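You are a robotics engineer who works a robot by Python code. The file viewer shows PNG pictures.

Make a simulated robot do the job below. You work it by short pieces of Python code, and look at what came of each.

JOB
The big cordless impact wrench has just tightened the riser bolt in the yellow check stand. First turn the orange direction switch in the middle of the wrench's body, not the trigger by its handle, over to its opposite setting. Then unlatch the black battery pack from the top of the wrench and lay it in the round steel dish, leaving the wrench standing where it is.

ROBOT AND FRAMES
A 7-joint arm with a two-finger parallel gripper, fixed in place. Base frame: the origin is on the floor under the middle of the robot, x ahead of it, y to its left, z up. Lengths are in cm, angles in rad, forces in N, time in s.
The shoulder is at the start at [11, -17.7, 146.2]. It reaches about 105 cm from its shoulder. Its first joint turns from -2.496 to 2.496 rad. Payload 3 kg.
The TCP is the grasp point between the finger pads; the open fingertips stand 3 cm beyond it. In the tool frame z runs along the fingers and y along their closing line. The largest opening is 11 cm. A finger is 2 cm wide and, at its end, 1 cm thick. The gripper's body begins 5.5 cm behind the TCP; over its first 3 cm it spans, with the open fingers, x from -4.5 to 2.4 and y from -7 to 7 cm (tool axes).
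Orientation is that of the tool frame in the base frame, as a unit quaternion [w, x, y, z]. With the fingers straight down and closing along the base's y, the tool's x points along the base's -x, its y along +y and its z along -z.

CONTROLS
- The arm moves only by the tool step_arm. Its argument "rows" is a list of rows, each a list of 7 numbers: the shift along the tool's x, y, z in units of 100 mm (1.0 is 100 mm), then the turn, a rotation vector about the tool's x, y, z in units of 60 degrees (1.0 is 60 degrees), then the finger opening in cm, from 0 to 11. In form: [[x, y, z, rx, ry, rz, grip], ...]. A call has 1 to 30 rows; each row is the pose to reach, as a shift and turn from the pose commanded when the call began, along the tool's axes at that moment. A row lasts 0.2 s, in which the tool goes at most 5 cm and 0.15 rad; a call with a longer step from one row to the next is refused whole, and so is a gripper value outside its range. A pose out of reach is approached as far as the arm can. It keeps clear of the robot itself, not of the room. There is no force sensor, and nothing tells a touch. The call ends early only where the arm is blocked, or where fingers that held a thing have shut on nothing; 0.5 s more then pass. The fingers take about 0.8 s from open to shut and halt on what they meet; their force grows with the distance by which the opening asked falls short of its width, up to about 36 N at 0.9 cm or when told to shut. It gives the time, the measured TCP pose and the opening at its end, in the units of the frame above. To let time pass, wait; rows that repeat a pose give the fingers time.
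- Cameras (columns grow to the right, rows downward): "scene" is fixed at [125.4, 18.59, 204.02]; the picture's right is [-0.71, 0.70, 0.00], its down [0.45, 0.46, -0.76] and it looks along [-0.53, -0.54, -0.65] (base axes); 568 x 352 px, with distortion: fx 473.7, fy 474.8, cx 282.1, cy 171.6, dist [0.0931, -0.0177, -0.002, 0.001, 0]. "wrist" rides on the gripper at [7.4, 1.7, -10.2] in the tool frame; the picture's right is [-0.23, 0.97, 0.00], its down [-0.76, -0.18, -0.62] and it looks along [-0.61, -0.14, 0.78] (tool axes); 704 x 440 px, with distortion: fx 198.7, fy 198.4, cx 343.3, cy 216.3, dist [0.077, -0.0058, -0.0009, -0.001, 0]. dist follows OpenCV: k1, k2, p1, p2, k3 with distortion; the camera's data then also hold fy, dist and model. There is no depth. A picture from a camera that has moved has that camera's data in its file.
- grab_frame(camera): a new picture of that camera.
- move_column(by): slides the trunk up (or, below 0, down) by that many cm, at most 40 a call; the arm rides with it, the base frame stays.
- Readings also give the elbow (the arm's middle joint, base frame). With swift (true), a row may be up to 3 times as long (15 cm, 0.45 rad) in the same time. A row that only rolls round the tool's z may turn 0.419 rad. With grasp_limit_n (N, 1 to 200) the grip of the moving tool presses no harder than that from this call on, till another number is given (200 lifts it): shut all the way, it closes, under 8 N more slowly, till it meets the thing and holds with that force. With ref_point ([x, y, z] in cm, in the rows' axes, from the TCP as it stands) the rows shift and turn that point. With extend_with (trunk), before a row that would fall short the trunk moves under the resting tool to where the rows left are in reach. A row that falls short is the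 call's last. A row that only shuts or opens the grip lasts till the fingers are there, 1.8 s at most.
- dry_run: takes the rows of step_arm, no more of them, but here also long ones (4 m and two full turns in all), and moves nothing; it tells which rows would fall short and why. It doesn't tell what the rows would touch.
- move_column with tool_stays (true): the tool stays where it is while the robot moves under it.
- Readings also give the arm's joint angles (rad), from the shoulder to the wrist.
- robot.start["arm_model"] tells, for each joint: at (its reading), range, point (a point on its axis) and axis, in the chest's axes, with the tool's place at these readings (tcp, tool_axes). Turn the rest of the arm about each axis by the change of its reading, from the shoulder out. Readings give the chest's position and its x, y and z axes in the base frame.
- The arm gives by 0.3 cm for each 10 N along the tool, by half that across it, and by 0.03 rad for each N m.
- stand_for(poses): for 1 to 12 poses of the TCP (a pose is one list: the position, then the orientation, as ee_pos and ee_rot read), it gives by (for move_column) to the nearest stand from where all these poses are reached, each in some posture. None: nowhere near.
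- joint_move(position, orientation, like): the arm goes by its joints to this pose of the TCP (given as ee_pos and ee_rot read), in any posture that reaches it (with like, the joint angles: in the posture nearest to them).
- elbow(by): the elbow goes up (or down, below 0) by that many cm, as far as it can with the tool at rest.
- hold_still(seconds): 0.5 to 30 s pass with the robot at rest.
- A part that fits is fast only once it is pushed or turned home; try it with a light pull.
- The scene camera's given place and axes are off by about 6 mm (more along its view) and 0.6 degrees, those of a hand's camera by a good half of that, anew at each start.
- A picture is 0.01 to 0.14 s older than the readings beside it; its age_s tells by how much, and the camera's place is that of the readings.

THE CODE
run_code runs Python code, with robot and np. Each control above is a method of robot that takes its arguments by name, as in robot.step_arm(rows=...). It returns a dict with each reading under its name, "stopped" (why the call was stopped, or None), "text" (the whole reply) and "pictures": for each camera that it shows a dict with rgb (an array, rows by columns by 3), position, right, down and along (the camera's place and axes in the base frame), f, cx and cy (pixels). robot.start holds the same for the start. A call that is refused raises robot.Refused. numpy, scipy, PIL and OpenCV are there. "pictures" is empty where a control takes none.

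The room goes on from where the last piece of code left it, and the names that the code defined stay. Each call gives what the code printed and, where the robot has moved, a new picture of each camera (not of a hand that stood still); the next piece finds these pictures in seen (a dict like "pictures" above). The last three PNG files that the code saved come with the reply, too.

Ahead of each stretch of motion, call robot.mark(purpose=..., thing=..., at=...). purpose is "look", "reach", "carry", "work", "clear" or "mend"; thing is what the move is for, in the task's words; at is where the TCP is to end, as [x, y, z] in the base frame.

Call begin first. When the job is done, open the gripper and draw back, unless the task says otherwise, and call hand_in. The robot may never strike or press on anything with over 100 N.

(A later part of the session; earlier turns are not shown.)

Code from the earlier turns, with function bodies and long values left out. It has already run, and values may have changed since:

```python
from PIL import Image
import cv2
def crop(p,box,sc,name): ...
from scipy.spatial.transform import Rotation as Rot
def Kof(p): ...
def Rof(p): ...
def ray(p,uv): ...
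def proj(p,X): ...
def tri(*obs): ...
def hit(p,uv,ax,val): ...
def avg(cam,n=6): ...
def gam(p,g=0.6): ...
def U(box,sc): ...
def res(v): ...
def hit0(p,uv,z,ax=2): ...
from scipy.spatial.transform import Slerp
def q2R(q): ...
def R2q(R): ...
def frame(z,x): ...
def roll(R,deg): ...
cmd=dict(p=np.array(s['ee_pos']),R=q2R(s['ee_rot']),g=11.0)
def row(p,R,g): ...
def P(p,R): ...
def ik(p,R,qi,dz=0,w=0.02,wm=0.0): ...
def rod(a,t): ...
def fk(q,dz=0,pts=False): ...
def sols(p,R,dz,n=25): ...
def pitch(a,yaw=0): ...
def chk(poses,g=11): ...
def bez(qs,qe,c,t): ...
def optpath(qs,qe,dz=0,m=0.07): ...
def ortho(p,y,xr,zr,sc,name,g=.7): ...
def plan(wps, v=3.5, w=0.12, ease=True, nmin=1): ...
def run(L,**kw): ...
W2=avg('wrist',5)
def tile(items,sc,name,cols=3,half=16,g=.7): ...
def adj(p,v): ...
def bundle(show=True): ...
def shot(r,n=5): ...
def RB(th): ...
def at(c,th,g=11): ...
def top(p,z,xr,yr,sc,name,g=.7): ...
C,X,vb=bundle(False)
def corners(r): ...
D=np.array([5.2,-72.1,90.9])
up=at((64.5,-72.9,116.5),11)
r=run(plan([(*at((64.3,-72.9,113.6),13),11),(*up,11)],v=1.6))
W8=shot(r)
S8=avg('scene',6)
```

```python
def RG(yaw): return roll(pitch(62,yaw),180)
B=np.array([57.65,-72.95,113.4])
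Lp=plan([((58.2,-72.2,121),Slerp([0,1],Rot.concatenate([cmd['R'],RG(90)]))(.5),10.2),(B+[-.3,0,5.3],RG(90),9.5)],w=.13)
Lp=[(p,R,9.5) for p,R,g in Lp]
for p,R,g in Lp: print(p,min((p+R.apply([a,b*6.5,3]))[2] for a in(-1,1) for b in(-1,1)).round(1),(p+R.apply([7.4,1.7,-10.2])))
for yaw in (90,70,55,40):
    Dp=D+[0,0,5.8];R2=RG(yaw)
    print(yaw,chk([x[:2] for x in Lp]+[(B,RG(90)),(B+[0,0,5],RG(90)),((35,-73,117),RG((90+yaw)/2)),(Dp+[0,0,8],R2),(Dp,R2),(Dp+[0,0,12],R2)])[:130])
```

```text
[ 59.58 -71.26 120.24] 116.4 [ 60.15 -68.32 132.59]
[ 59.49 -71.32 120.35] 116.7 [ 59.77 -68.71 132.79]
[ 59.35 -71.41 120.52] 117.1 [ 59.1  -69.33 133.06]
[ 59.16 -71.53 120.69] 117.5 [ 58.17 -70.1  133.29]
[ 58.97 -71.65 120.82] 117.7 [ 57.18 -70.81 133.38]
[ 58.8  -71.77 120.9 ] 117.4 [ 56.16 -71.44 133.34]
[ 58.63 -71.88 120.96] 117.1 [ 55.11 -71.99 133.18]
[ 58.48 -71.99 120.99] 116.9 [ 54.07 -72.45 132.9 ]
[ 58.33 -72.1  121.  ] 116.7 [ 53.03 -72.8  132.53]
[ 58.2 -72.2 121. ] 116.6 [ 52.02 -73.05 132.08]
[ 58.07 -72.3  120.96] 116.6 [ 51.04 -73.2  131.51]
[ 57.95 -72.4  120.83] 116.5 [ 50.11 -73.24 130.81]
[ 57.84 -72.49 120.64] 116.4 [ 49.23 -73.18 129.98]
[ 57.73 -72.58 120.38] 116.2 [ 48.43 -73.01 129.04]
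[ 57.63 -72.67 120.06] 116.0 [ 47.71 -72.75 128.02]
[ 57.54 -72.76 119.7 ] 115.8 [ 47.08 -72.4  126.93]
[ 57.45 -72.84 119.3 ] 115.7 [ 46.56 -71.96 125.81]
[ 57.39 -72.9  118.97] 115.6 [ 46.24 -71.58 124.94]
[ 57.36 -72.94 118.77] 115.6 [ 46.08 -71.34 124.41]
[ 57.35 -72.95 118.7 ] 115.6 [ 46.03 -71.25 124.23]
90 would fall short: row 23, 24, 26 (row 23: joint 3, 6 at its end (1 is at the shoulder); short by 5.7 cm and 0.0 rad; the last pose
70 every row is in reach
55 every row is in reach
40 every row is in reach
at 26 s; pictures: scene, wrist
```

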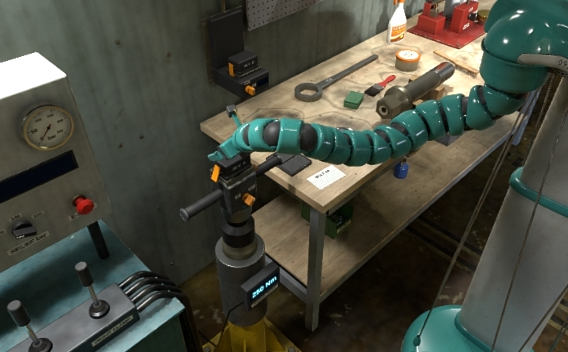

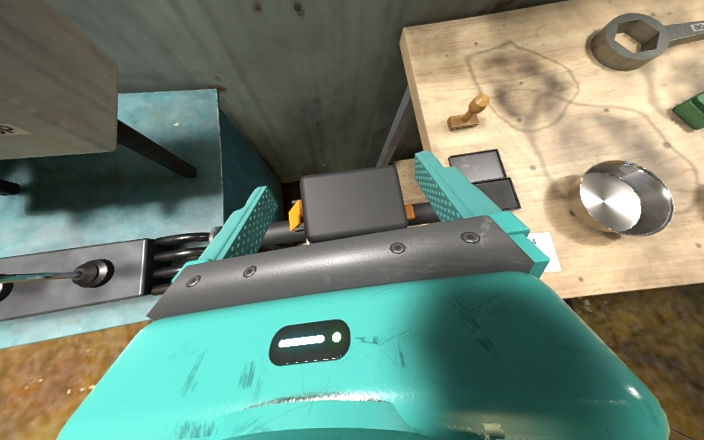

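```python
robot.mark(purpose="reach",thing="black battery pack",at=[float(v) for v in B])
Lp=plan([((58.2,-72.2,121.2),Slerp([0,1],Rot.concatenate([cmd['R'],RG(90)]))(.5),10.2),(B+[-.3,0,5.8],RG(90),9.5)],w=.13)
r=run([(p,R,9.5) for p,R,g in Lp])
W9=shot(r);p9=adj(W9,vb[:6])
def boxdraw(p,lo,hi,box,sc,name):
    im=np.array(Image.fromarray(gam(p,.6)).crop(box).resize(((box[2]-box[0])*sc,(box[3]-box[1])*sc),Image.BICUBIC))
    V=np.array([[(lo,hi)[(i>>k)&1][k] for k in range(3)] for i in range(8)]);uv=((proj(p,V)+.5-box[:2])*sc).round().astype(int)
    for i in range(8):
        for k in range(3):
            if not (i>>k)&1: cv2.line(im,tuple(map(int,uv[i])),tuple(map(int,uv[i|1<<k])),(255,0,0),1)
    Image.fromarray(im).save(name)
boxdraw(p9,(53.15,-76.3,107.7),(62.95,-69.6,114.5),(240,110,460,270),6,'a.png')
```

```text
time_s: 30.0
ee_pos: [57.45, -73.04, 119.16]
ee_rot: [0.24, 0.0, 0.971, 0.002]
gripper_width: 9.62
joint angles: [1.011, 0.44, 0.028, 0.237, 0.476, -0.656, -0.808]
elbow: [33.66, -56.97, 131.36]
joints allow a turn about the tool's z of: [4.189, -2.094]
trunk travel left (down, up): [-81.4, 7.6]
chest position: [0.18, -0.52, 142.22]
chest axes: [[1.0, 0.0, -0.0014], [0.0, 1.0, 0.0034], [0.0014, -0.0034, 1.0]]
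err [ 0.1  -0.09 -0.04] [0.22 0.23 0.06]
at 30 s; pictures: scene, wrist, a.png
```

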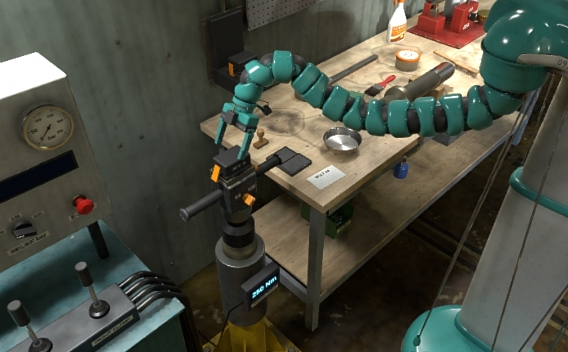

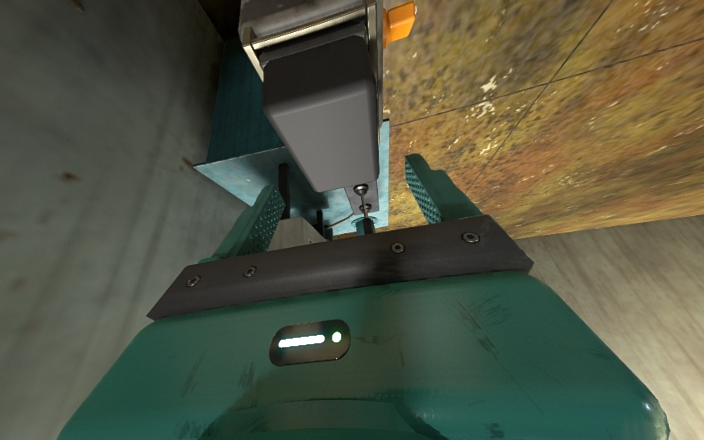

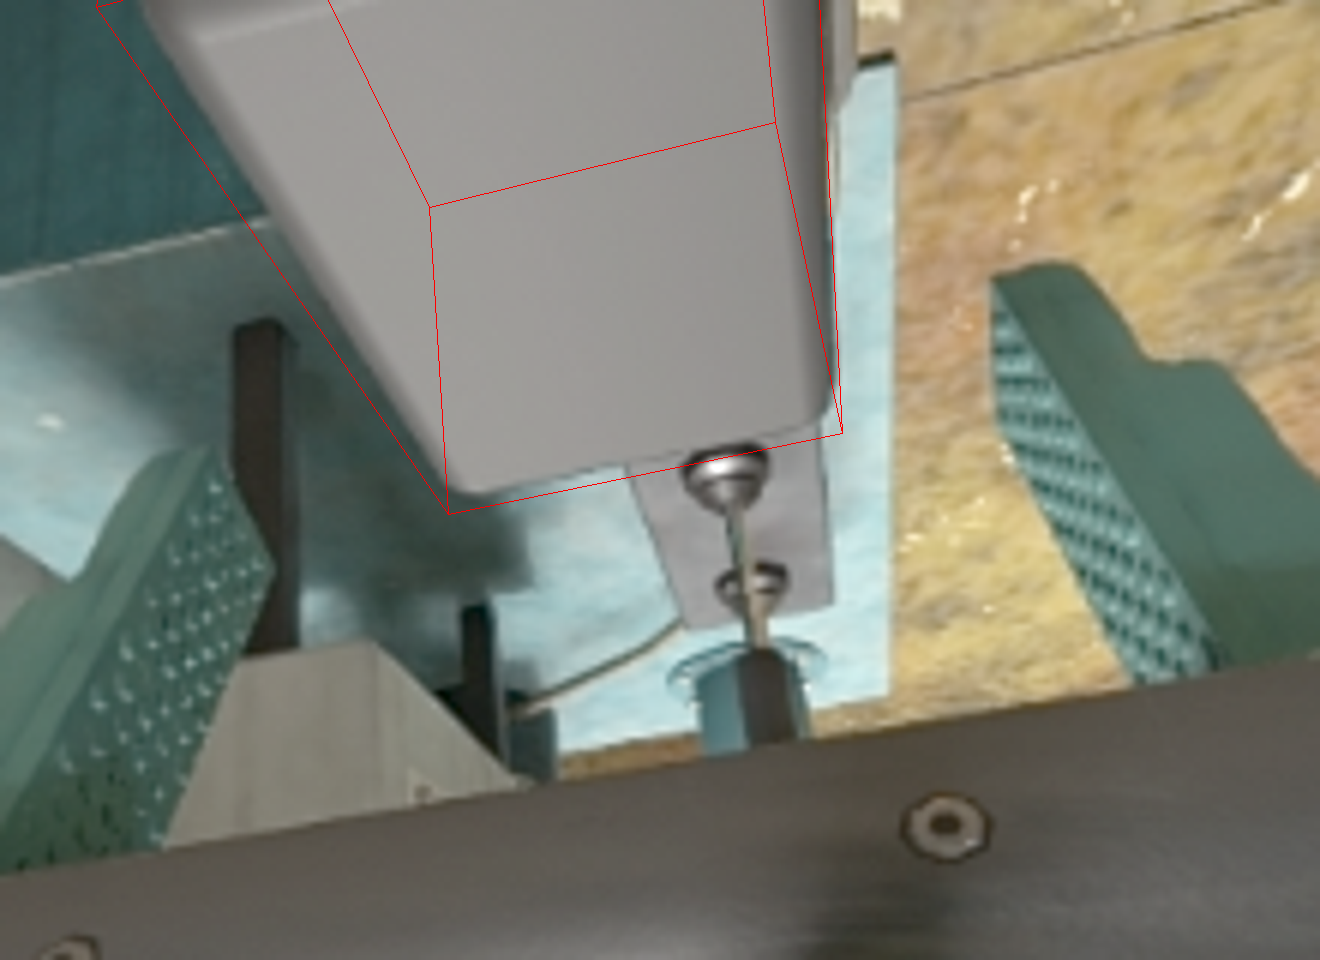

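```python
crop(gam(W9,.5),(230,0,420,130),7,'a.png')
top(p9,114.1,(66,48),(-78,-66),65,'b.png',.55)
top(p9,109.55,(60,48),(-79,-66),70,'c.png',.55)
```

```text
at 30 s; pictures: a.png, b.png, c.png
```

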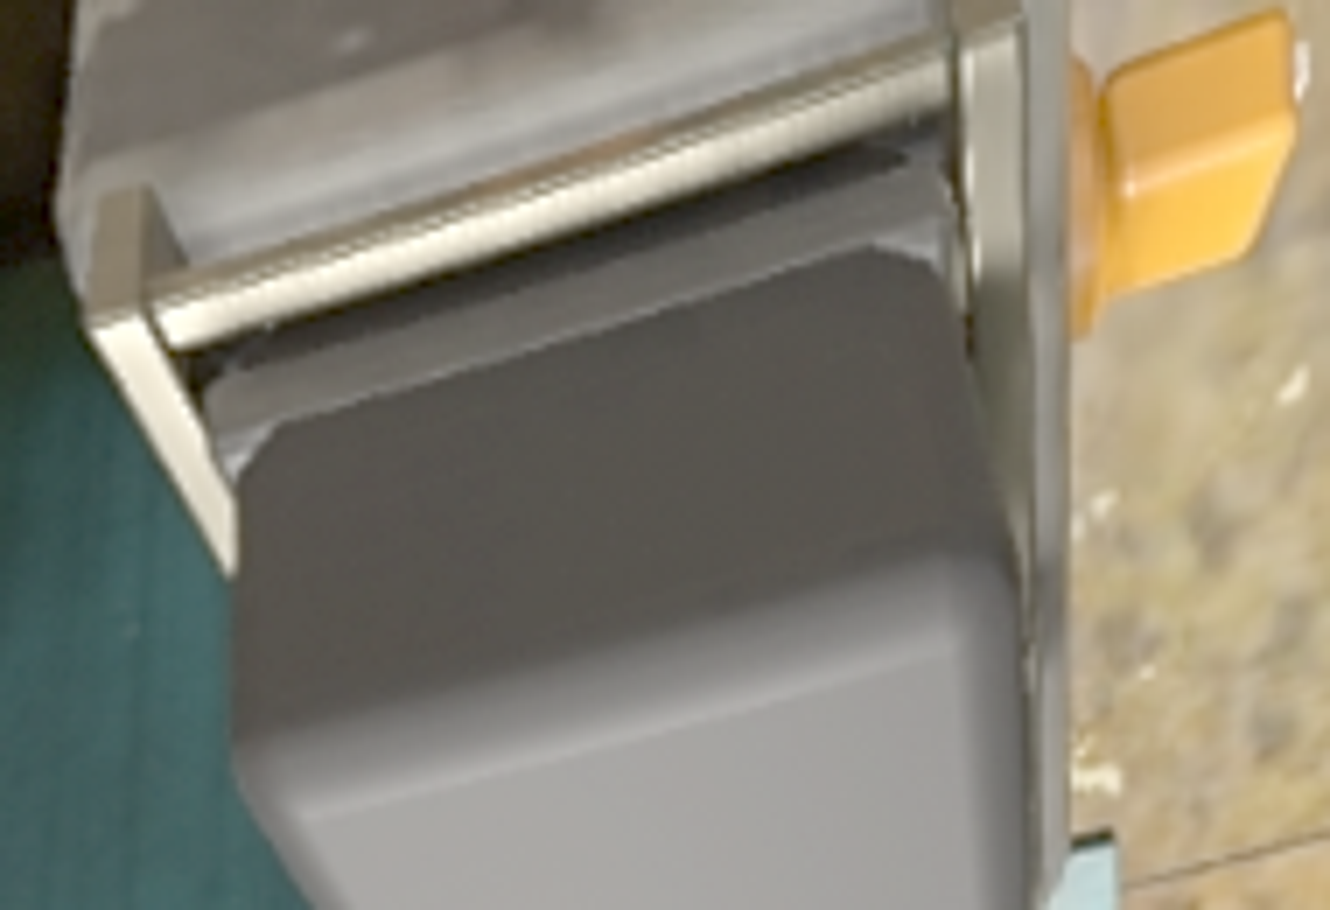

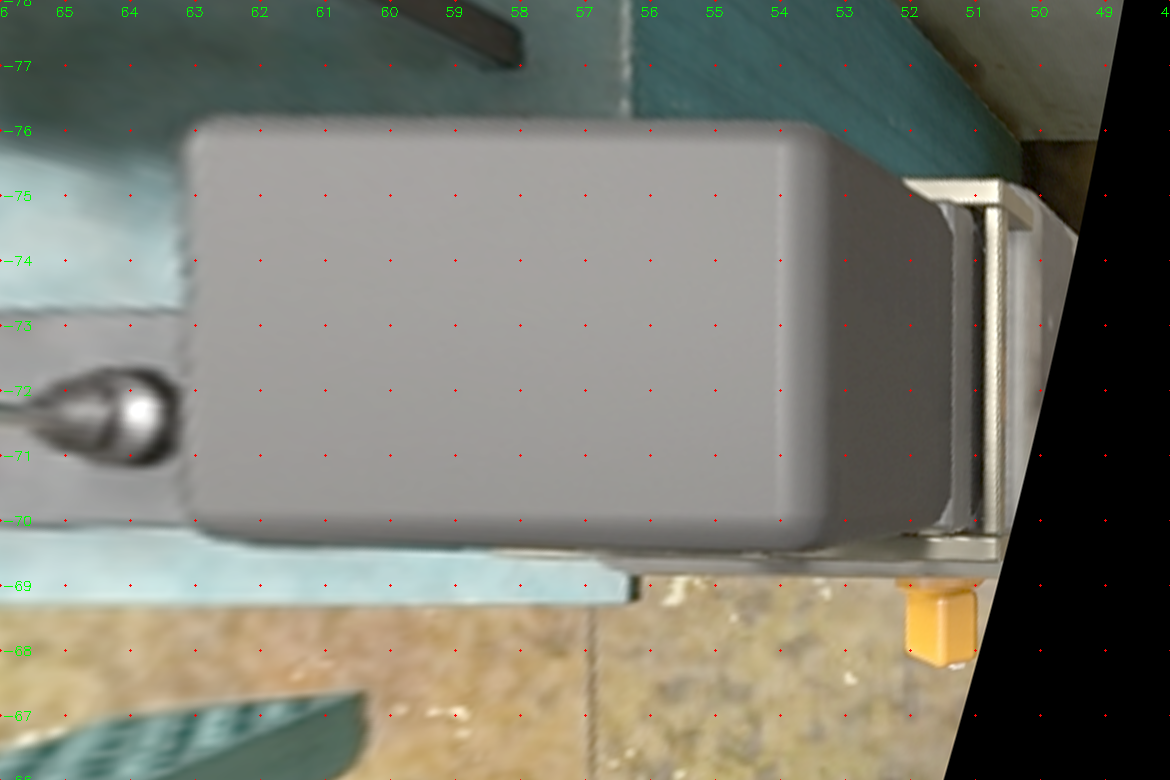

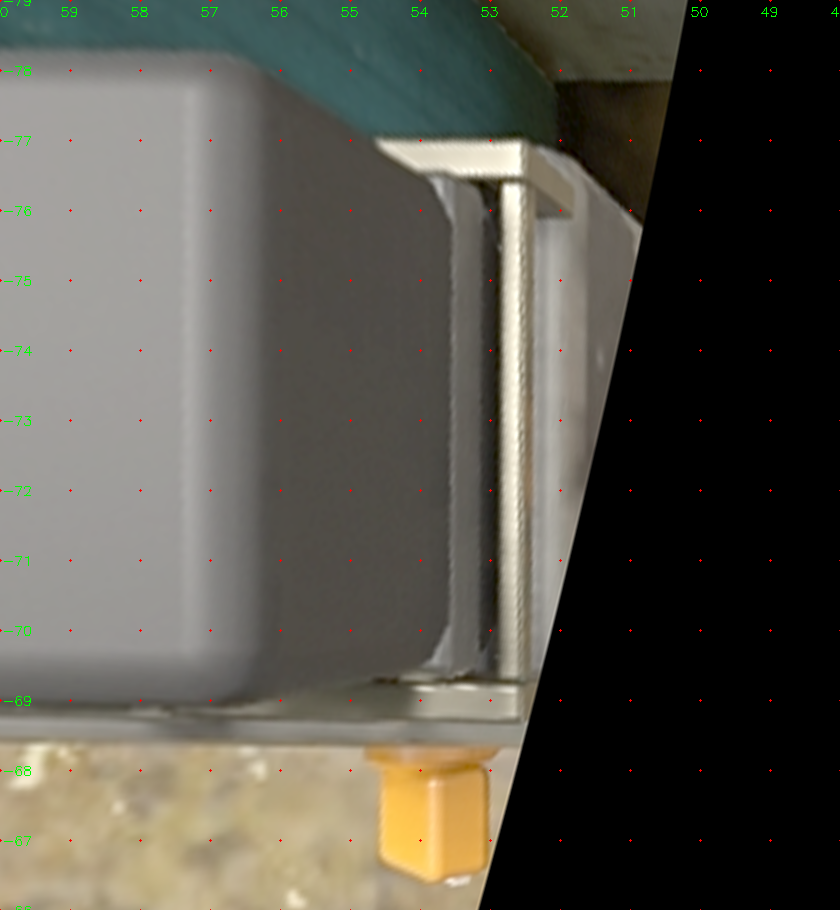

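```python
B=np.array([57.6,-72.85,113.4])
robot.mark(purpose="reach",thing="black battery pack",at=[float(v) for v in B])
r=run(plan([(B,RG(90),9.5)],v=1.8)+[(B,RG(90),0.0)],grasp_limit_n=200)
W10=shot(r);S10=avg('scene',6)
if 6.0<r['gripper_width']<7.1:
    robot.mark(purpose="carry",thing="black battery pack",at=[5.0,-72.0,96.7])
    r=run(plan([(B+[0,0,1.2],RG(90),0.0)],v=.5))
    W11=shot(r);S11=avg('scene',6)
    crop(np.hstack([gam(S10)[130:240,195:280],gam(S11)[130:240,195:280]]),(0,0,170,110),8,'a.png')
    crop(np.hstack([gam(W10)[60:260,230:450],gam(W11)[60:260,230:450]]),(0,0,440,200),3.4,'b.png')
```

```text
time_s: 32.3
ee_pos: [57.72, -73.07, 113.4]
ee_rot: [0.242, 0.0, 0.97, -0.001]
gripper_width: 6.77
joint angles: [0.998, 0.403, 0.03, 0.243, 0.464, -0.627, -0.843]
elbow: [33.84, -56.1, 127.53]
joints allow a turn about the tool's z of: [4.189, -2.094]
trunk travel left (down, up): [-81.4, 7.6]
chest position: [0.24, -0.66, 142.2]
chest axes: [[1.0, -0.0001, -0.002], [0.0002, 1.0, 0.0046], [0.002, -0.0046, 1.0]]
err [ 0.12 -0.22  0.  ] [-0.11 -0.02 -0.03]
time_s: 33.1
ee_pos: [57.73, -73.09, 113.4]
ee_rot: [0.242, 0.001, 0.97, 0.0]
gripper_width: 6.77
joint angles: [1.0, 0.401, 0.03, 0.246, 0.466, -0.63, -0.836]
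elbow: [33.93, -56.11, 126.92]
joints allow a turn about the tool's z of: [4.189, -2.094]
trunk travel left (down, up): [-81.4, 7.6]
chest position: [0.48, -0.76, 142.27]
chest axes: [[1.0, 0.0001, -0.0032], [0.0, 1.0, 0.006], [0.0032, -0.006, 1.0]]
err [ 0.13 -0.24 -1.2 ] [ 0.03 -0.02 -0.11]
at 33 s; pictures: scene, wrist, a.png, b.png
```

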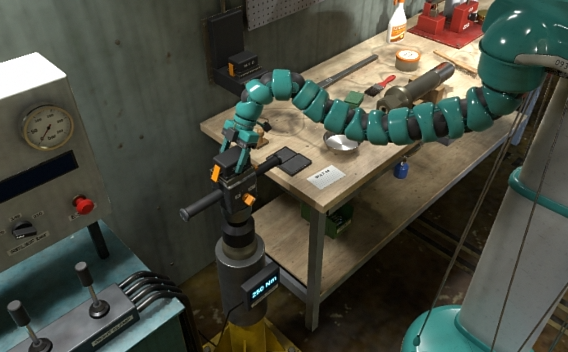

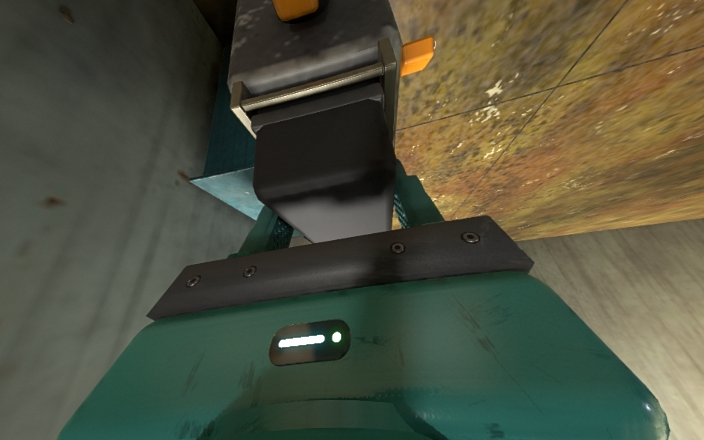

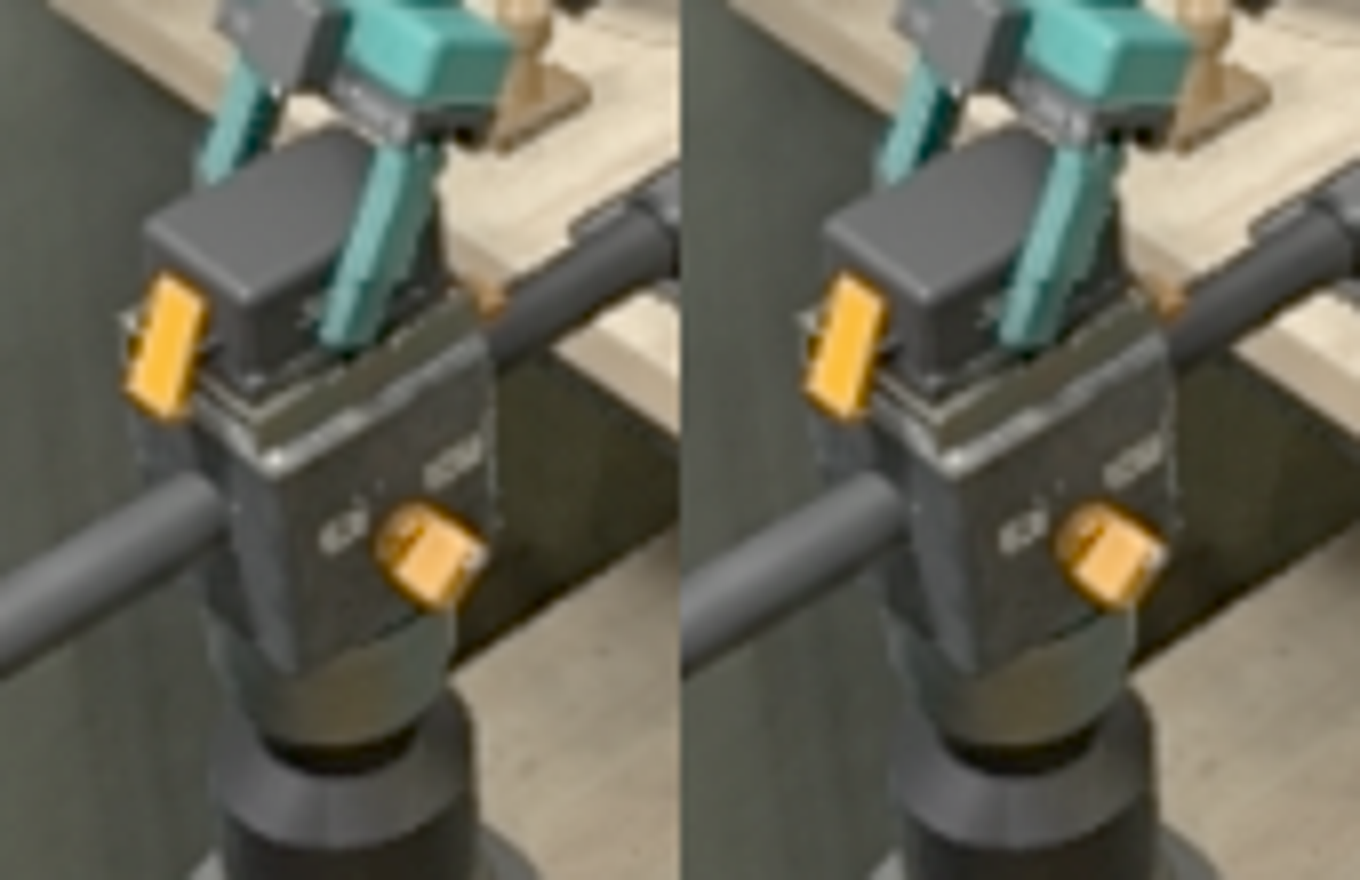

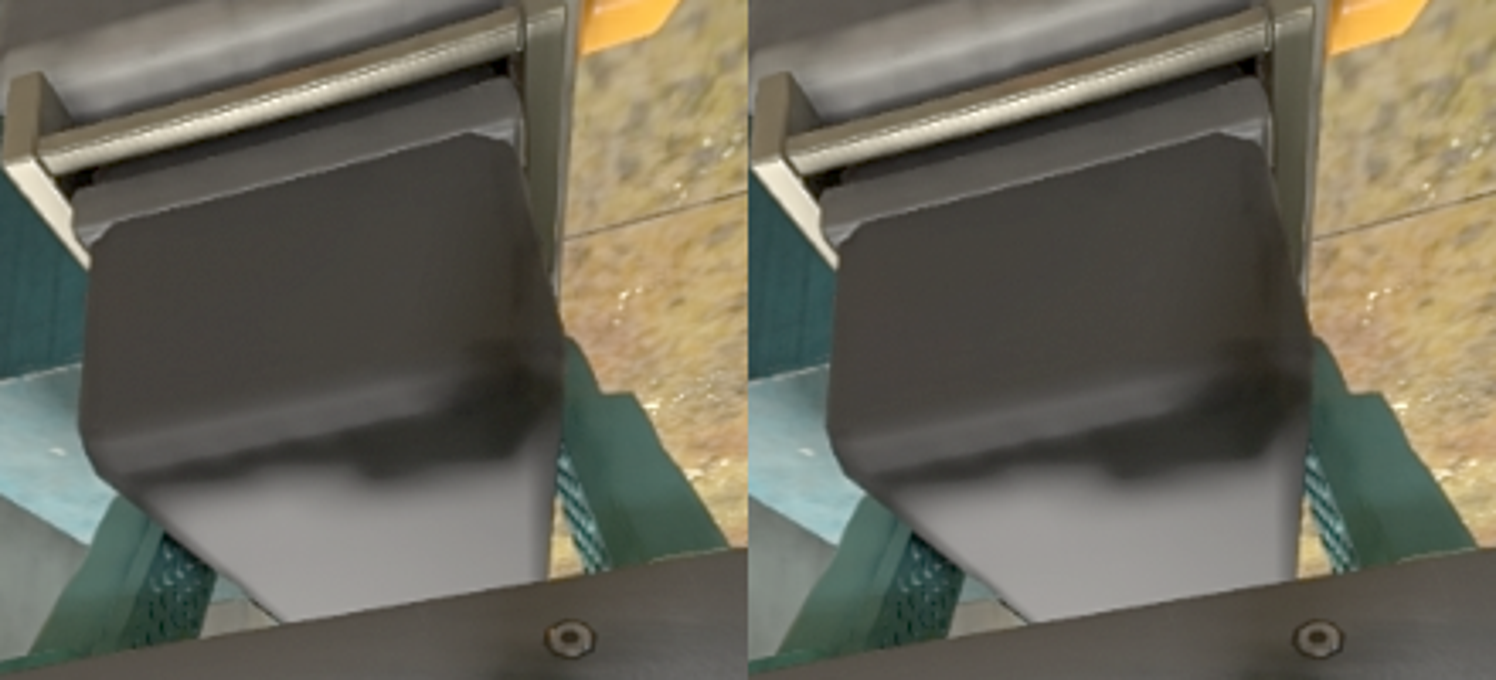

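```python
def lever(al):
    a=np.radians(al);pv=np.array([64.08,111.36]);out=[]
    for dx,dz in[(.22,1.97),(.22,-2.76),(-.2,1.97)]:
        out.append((pv[0]+dx*np.cos(a)-dz*np.sin(a),pv[1]+dx*np.sin(a)+dz*np.cos(a)))
    return out
p8=adj(W8,vb[:6])
for al in (20,23,26,29,32,35):
    l=lever(al);print(al,np.round(l[2],2),[((proj(p8,(x,y,z))[0]+.5-[240,110])*6).round() for x,z in l[:2] for y in(-71.82,-74.2)])
print('seen: top front (362,675) top back (347,537) bottom front (303,728) bottom back (288,617)')
crop(gam(W8,.8),(280,192,312,238),22,'a.png')
crop(gam(W2,.6),(320,0,370,45),20,'b.png')
g=robot.grab_frame(camera='wrist');print(g.keys(),g['pictures']['wrist']['position'],W11['position'],W10['position'])
print(robot.dry_run(rows=[[0,0,0,0,0,0,0]]).keys())
```

```text
20 [ 63.22 113.14] [array([353., 688.]), array([338., 550.]), array([316., 739.]), array([305., 623.])]
23 [ 63.13 113.1 ] [array([359., 688.]), array([345., 550.]), array([308., 739.]), array([298., 624.])]
26 [ 63.04 113.04] [array([366., 687.]), array([351., 549.]), array([301., 740.]), array([290., 624.])]
29 [ 62.95 112.99] [array([372., 687.]), array([357., 549.]), array([294., 740.]), array([283., 624.])]
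32 [ 62.87 112.92] [array([378., 686.]), array([363., 549.]), array([287., 740.]), array([276., 623.])]
35 [ 62.79 112.86] [array([384., 686.]), array([369., 549.]), array([279., 741.]), array([269., 623.])]
seen: top front (362,675) top back (347,537) bottom front (303,728) bottom back (288,617)
dict_keys(['stopped', 'text', 'taken', 'pictures']) [ 46.44 -71.43 118.83] [ 46.44 -71.43 118.83] [ 46.43 -71.42 118.82]
dict_keys(['stopped', 'text', 'every row is in reach', 'pictures'])
at 33 s; pictures: scene, wrist, a.png, b.png
```

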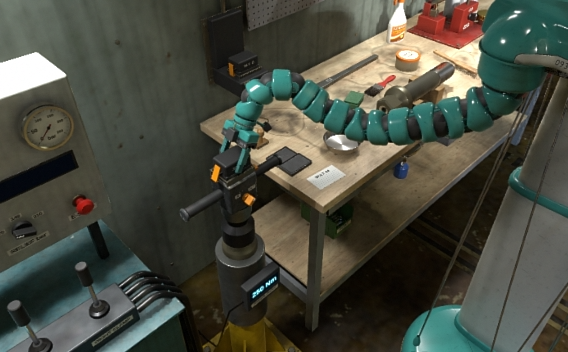

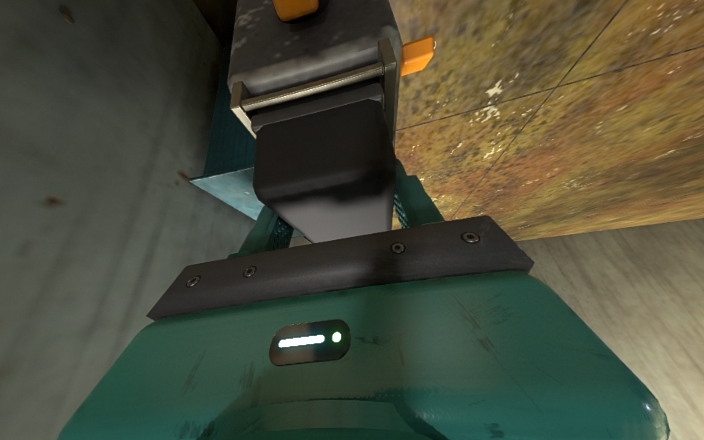

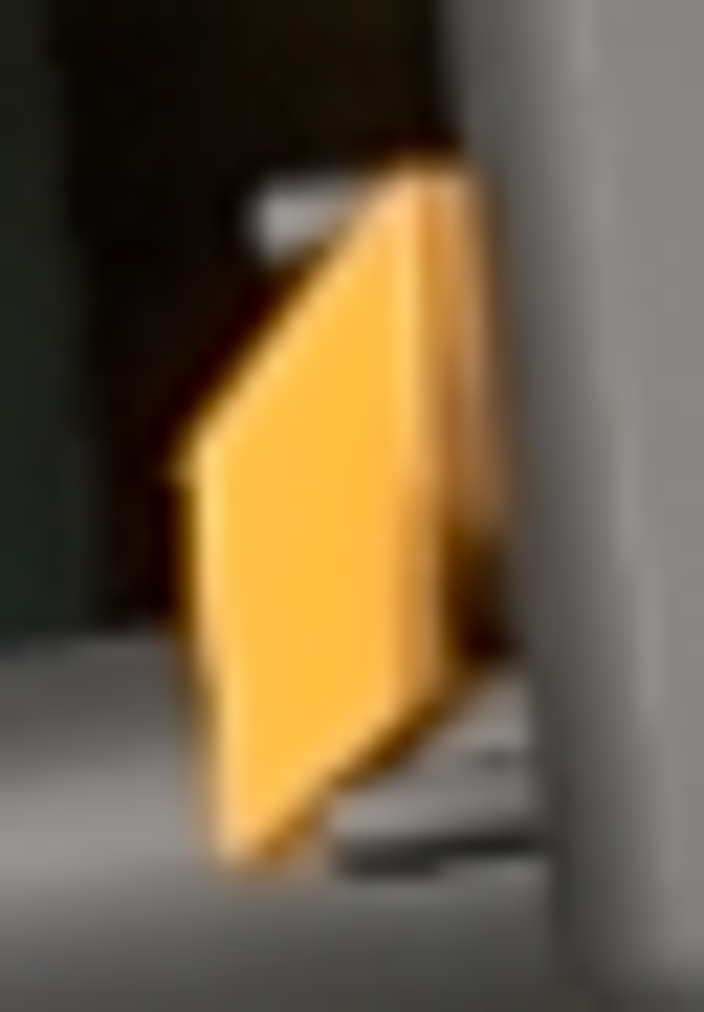

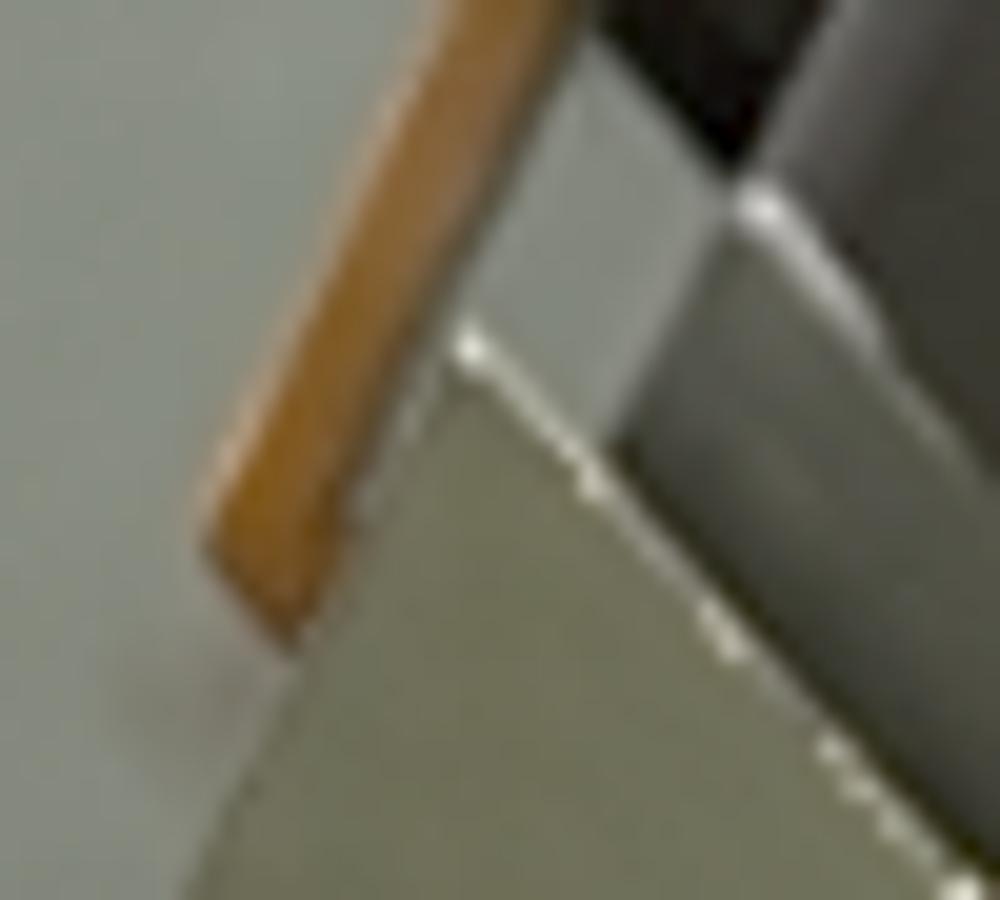

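```python
B2=np.array([57.73,-73.05,113.4])
robot.mark(purpose="work",thing="black battery pack",at=[57.73,-73.05,118.4])
r=run([(B2+[0,0,1.25],RG(90),0.0),(B2+[0,0,1.45],RG(90),0.0),(B2+[0,0,1.65],RG(90),0.0)])
W12=shot(r);S12=avg('scene',6)
crop(np.hstack([gam(S10)[130:240,195:280],gam(S12)[130:240,195:280]]),(0,0,170,110),8,'a.png')
crop(np.hstack([gam(W10)[60:260,230:450],gam(W12)[60:260,230:450]]),(0,0,440,200),3.4,'b.png')
```

```text
time_s: 34.7
ee_pos: [57.77, -72.89, 115.04]
ee_rot: [0.24, 0.0, 0.971, 0.0]
gripper_width: 6.77
joint angles: [0.997, 0.415, 0.031, 0.237, 0.466, -0.635, -0.834]
elbow: [34.12, -56.31, 128.75]
joints allow a turn about the tool's z of: [4.189, -2.094]
trunk travel left (down, up): [-81.4, 7.6]
chest position: [0.21, -0.53, 142.23]
chest axes: [[1.0, 0.0, -0.0021], [0.0, 1.0, 0.0042], [0.0021, -0.0042, 1.0]]
err [ 0.04  0.16 -0.01] [0.   0.23 0.  ]
at 35 s; pictures: scene, wrist, a.png, b.png
```

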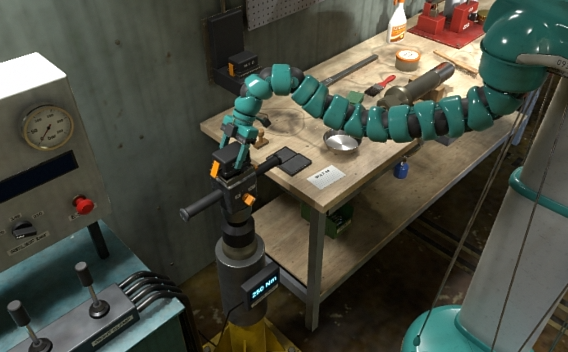

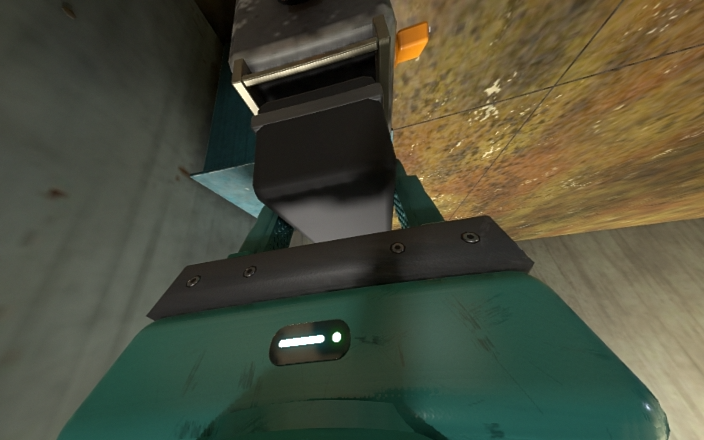

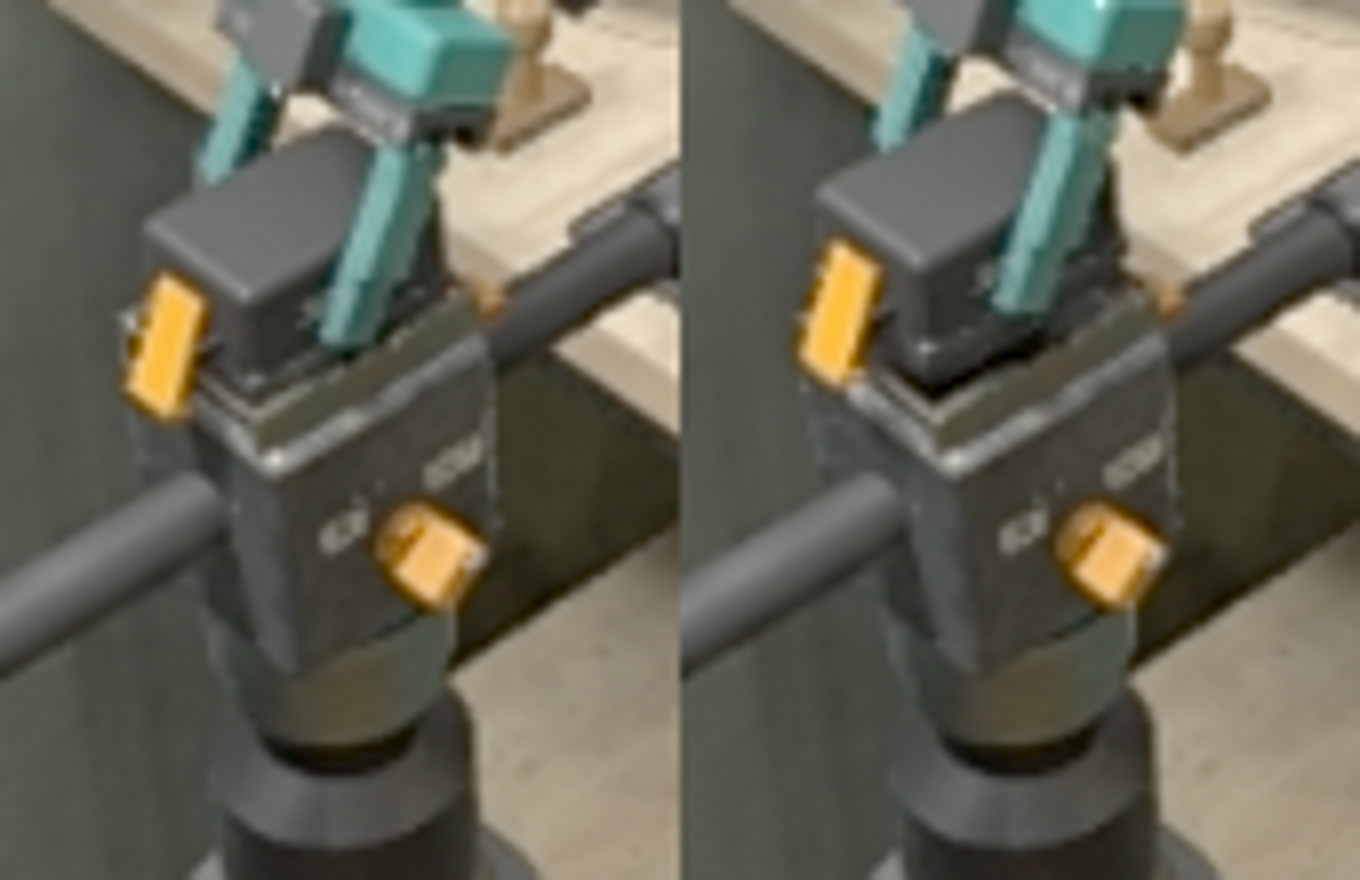

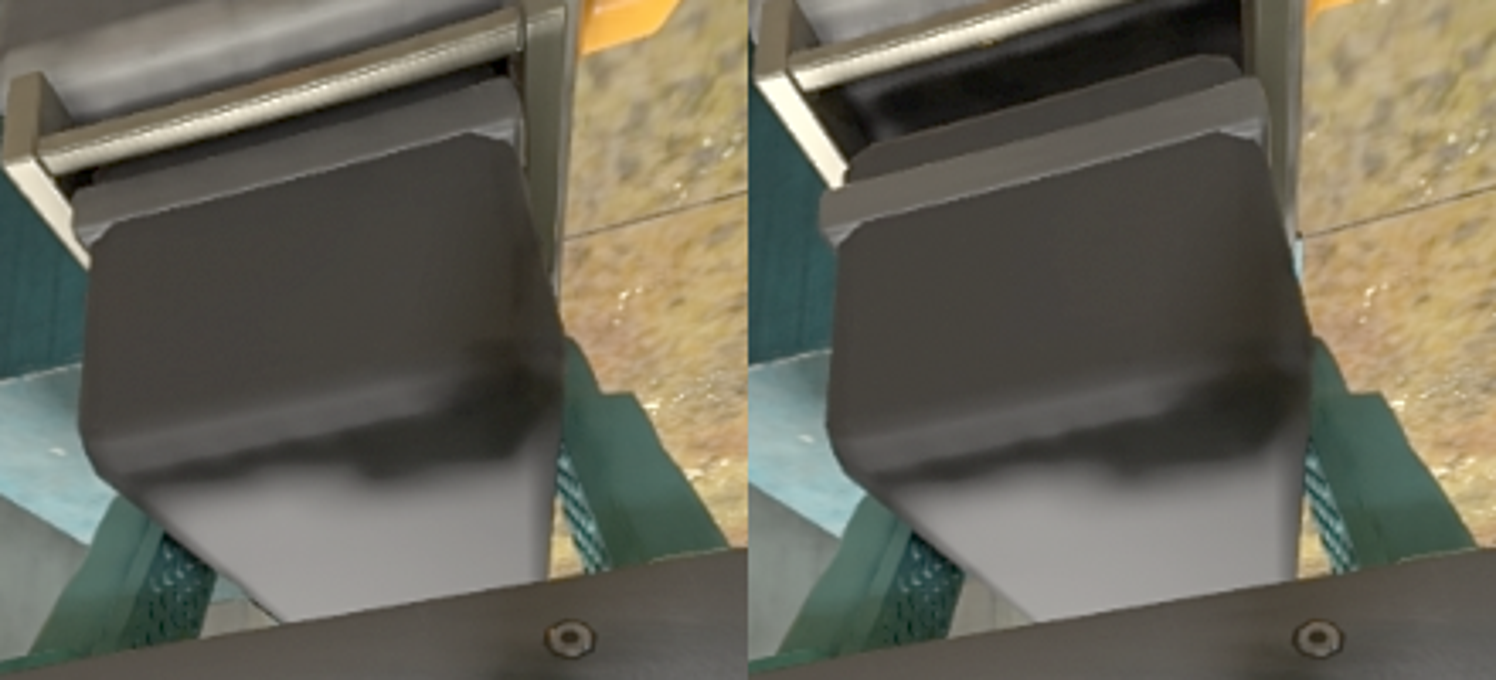

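```python
YAW=55;hd=np.array([np.sin(np.radians(YAW)),-np.cos(np.radians(YAW)),0])
Dp=np.array([5.25,-72.05,91.0+5.75])-hd*(0.32+0.8)
Lc=plan([((57.7,-72.95,118.0),RG(90),0),((52,-72.95,120),RG(88),0),((28,-72.5,118),RG(71),0),((9,-71.7,110),RG(58),0),(Dp+[0,0,7.5],RG(YAW),0)],v=3.2)
for x in Lc: print(x[0])
t=robot.dry_run(rows=[row(*x) for x in Lc]+[row(Dp,RG(YAW),0),row(Dp+[0,0,12],RG(YAW),0)])['text'];print(t,len(Lc))
if t.startswith('every'):
    robot.mark(purpose="carry",thing="black battery pack",at=[float(v) for v in Dp])
    r=run(Lc);W13=shot(r);S13=avg('scene',6)
    crop(gam(W13,.8),(220,0,460,200),5,'a.png');crop(gam(S13,.8),(300,80,390,170),11,'b.png')
```

```text
[ 57.73 -73.03 115.56]
[ 57.72 -72.98 116.98]
[ 57.51 -72.95 118.41]
[ 54.75 -72.95 119.62]
[ 51.19 -72.95 120.  ]
[ 48.05 -72.93 119.93]
[ 44.86 -72.89 119.78]
[ 41.64 -72.84 119.56]
[ 38.4  -72.77 119.27]
[ 35.18 -72.69 118.93]
[ 32.   -72.61 118.55]
[ 28.89 -72.52 118.13]
[ 25.81 -72.44 117.6 ]
[ 22.67 -72.33 116.79]
[ 19.53 -72.2  115.71]
[ 16.47 -72.07 114.4 ]
[ 13.55 -71.93 112.92]
[ 10.85 -71.8  111.3 ]
[  8.45 -71.67 109.55]
[  6.53 -71.56 107.46]
[  5.28 -71.47 105.71]
[  4.56 -71.42 104.62]
[  4.33 -71.41 104.25]
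every row is in reach 23
time_s: 41.4
ee_pos: [4.21, -71.41, 104.19]
ee_rot: [0.231, 0.292, 0.925, -0.07]
gripper_width: 6.77
joint angles: [1.464, 0.192, 0.627, 0.389, 1.621, -0.6, -0.719]
elbow: [-8.55, -44.31, 117.97]
joints allow a turn about the tool's z of: [3.665, -2.269]
trunk travel left (down, up): [-81.4, 7.6]
chest position: [0.02, -0.53, 138.72]
chest axes: [[1.0, 0.0, 0.0004], [0.0, 1.0, 0.0037], [-0.0004, -0.0037, 1.0]]
err [-0.12 -0.   -0.06] [ 0.29 -0.13  0.04]
at 41 s; pictures: scene, wrist, a.png, b.png
```

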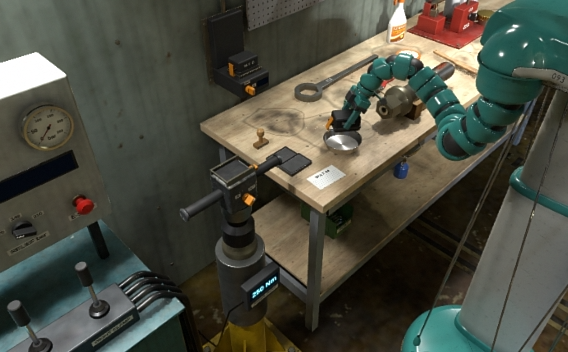

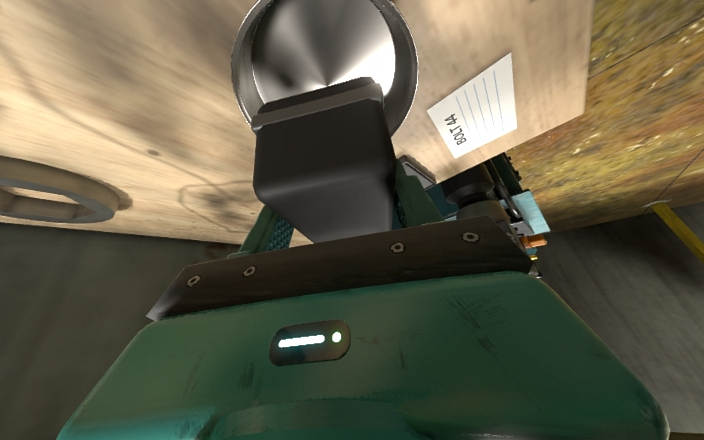

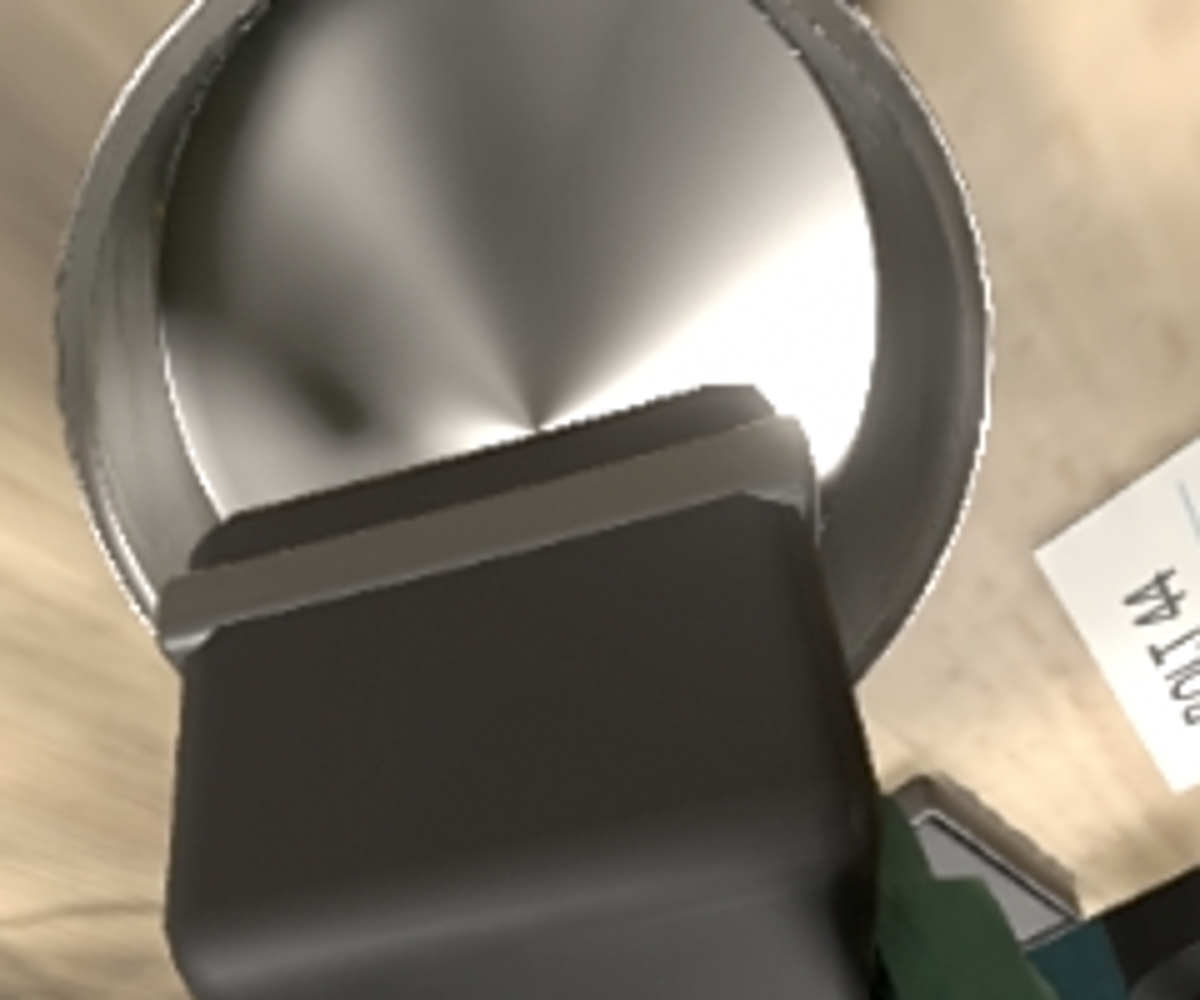

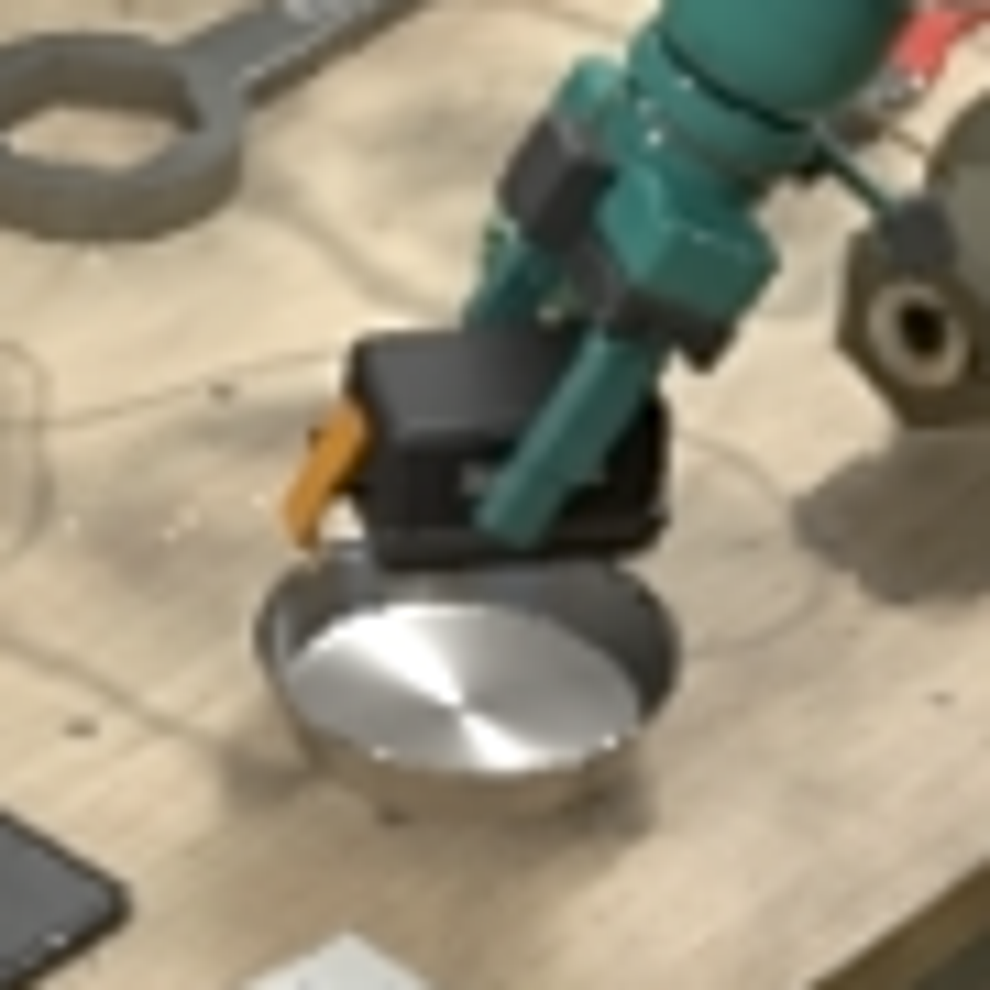

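```python
tile([(W13,(427,110)),(W13,(455,157)),(W13,(511,54)),(W13,(517,128)),(W13,(153,152)),(W13,(327,86))],14,'a.png',3,half=12,g=1)
```

```text
at 41 s; pictures: a.png
```

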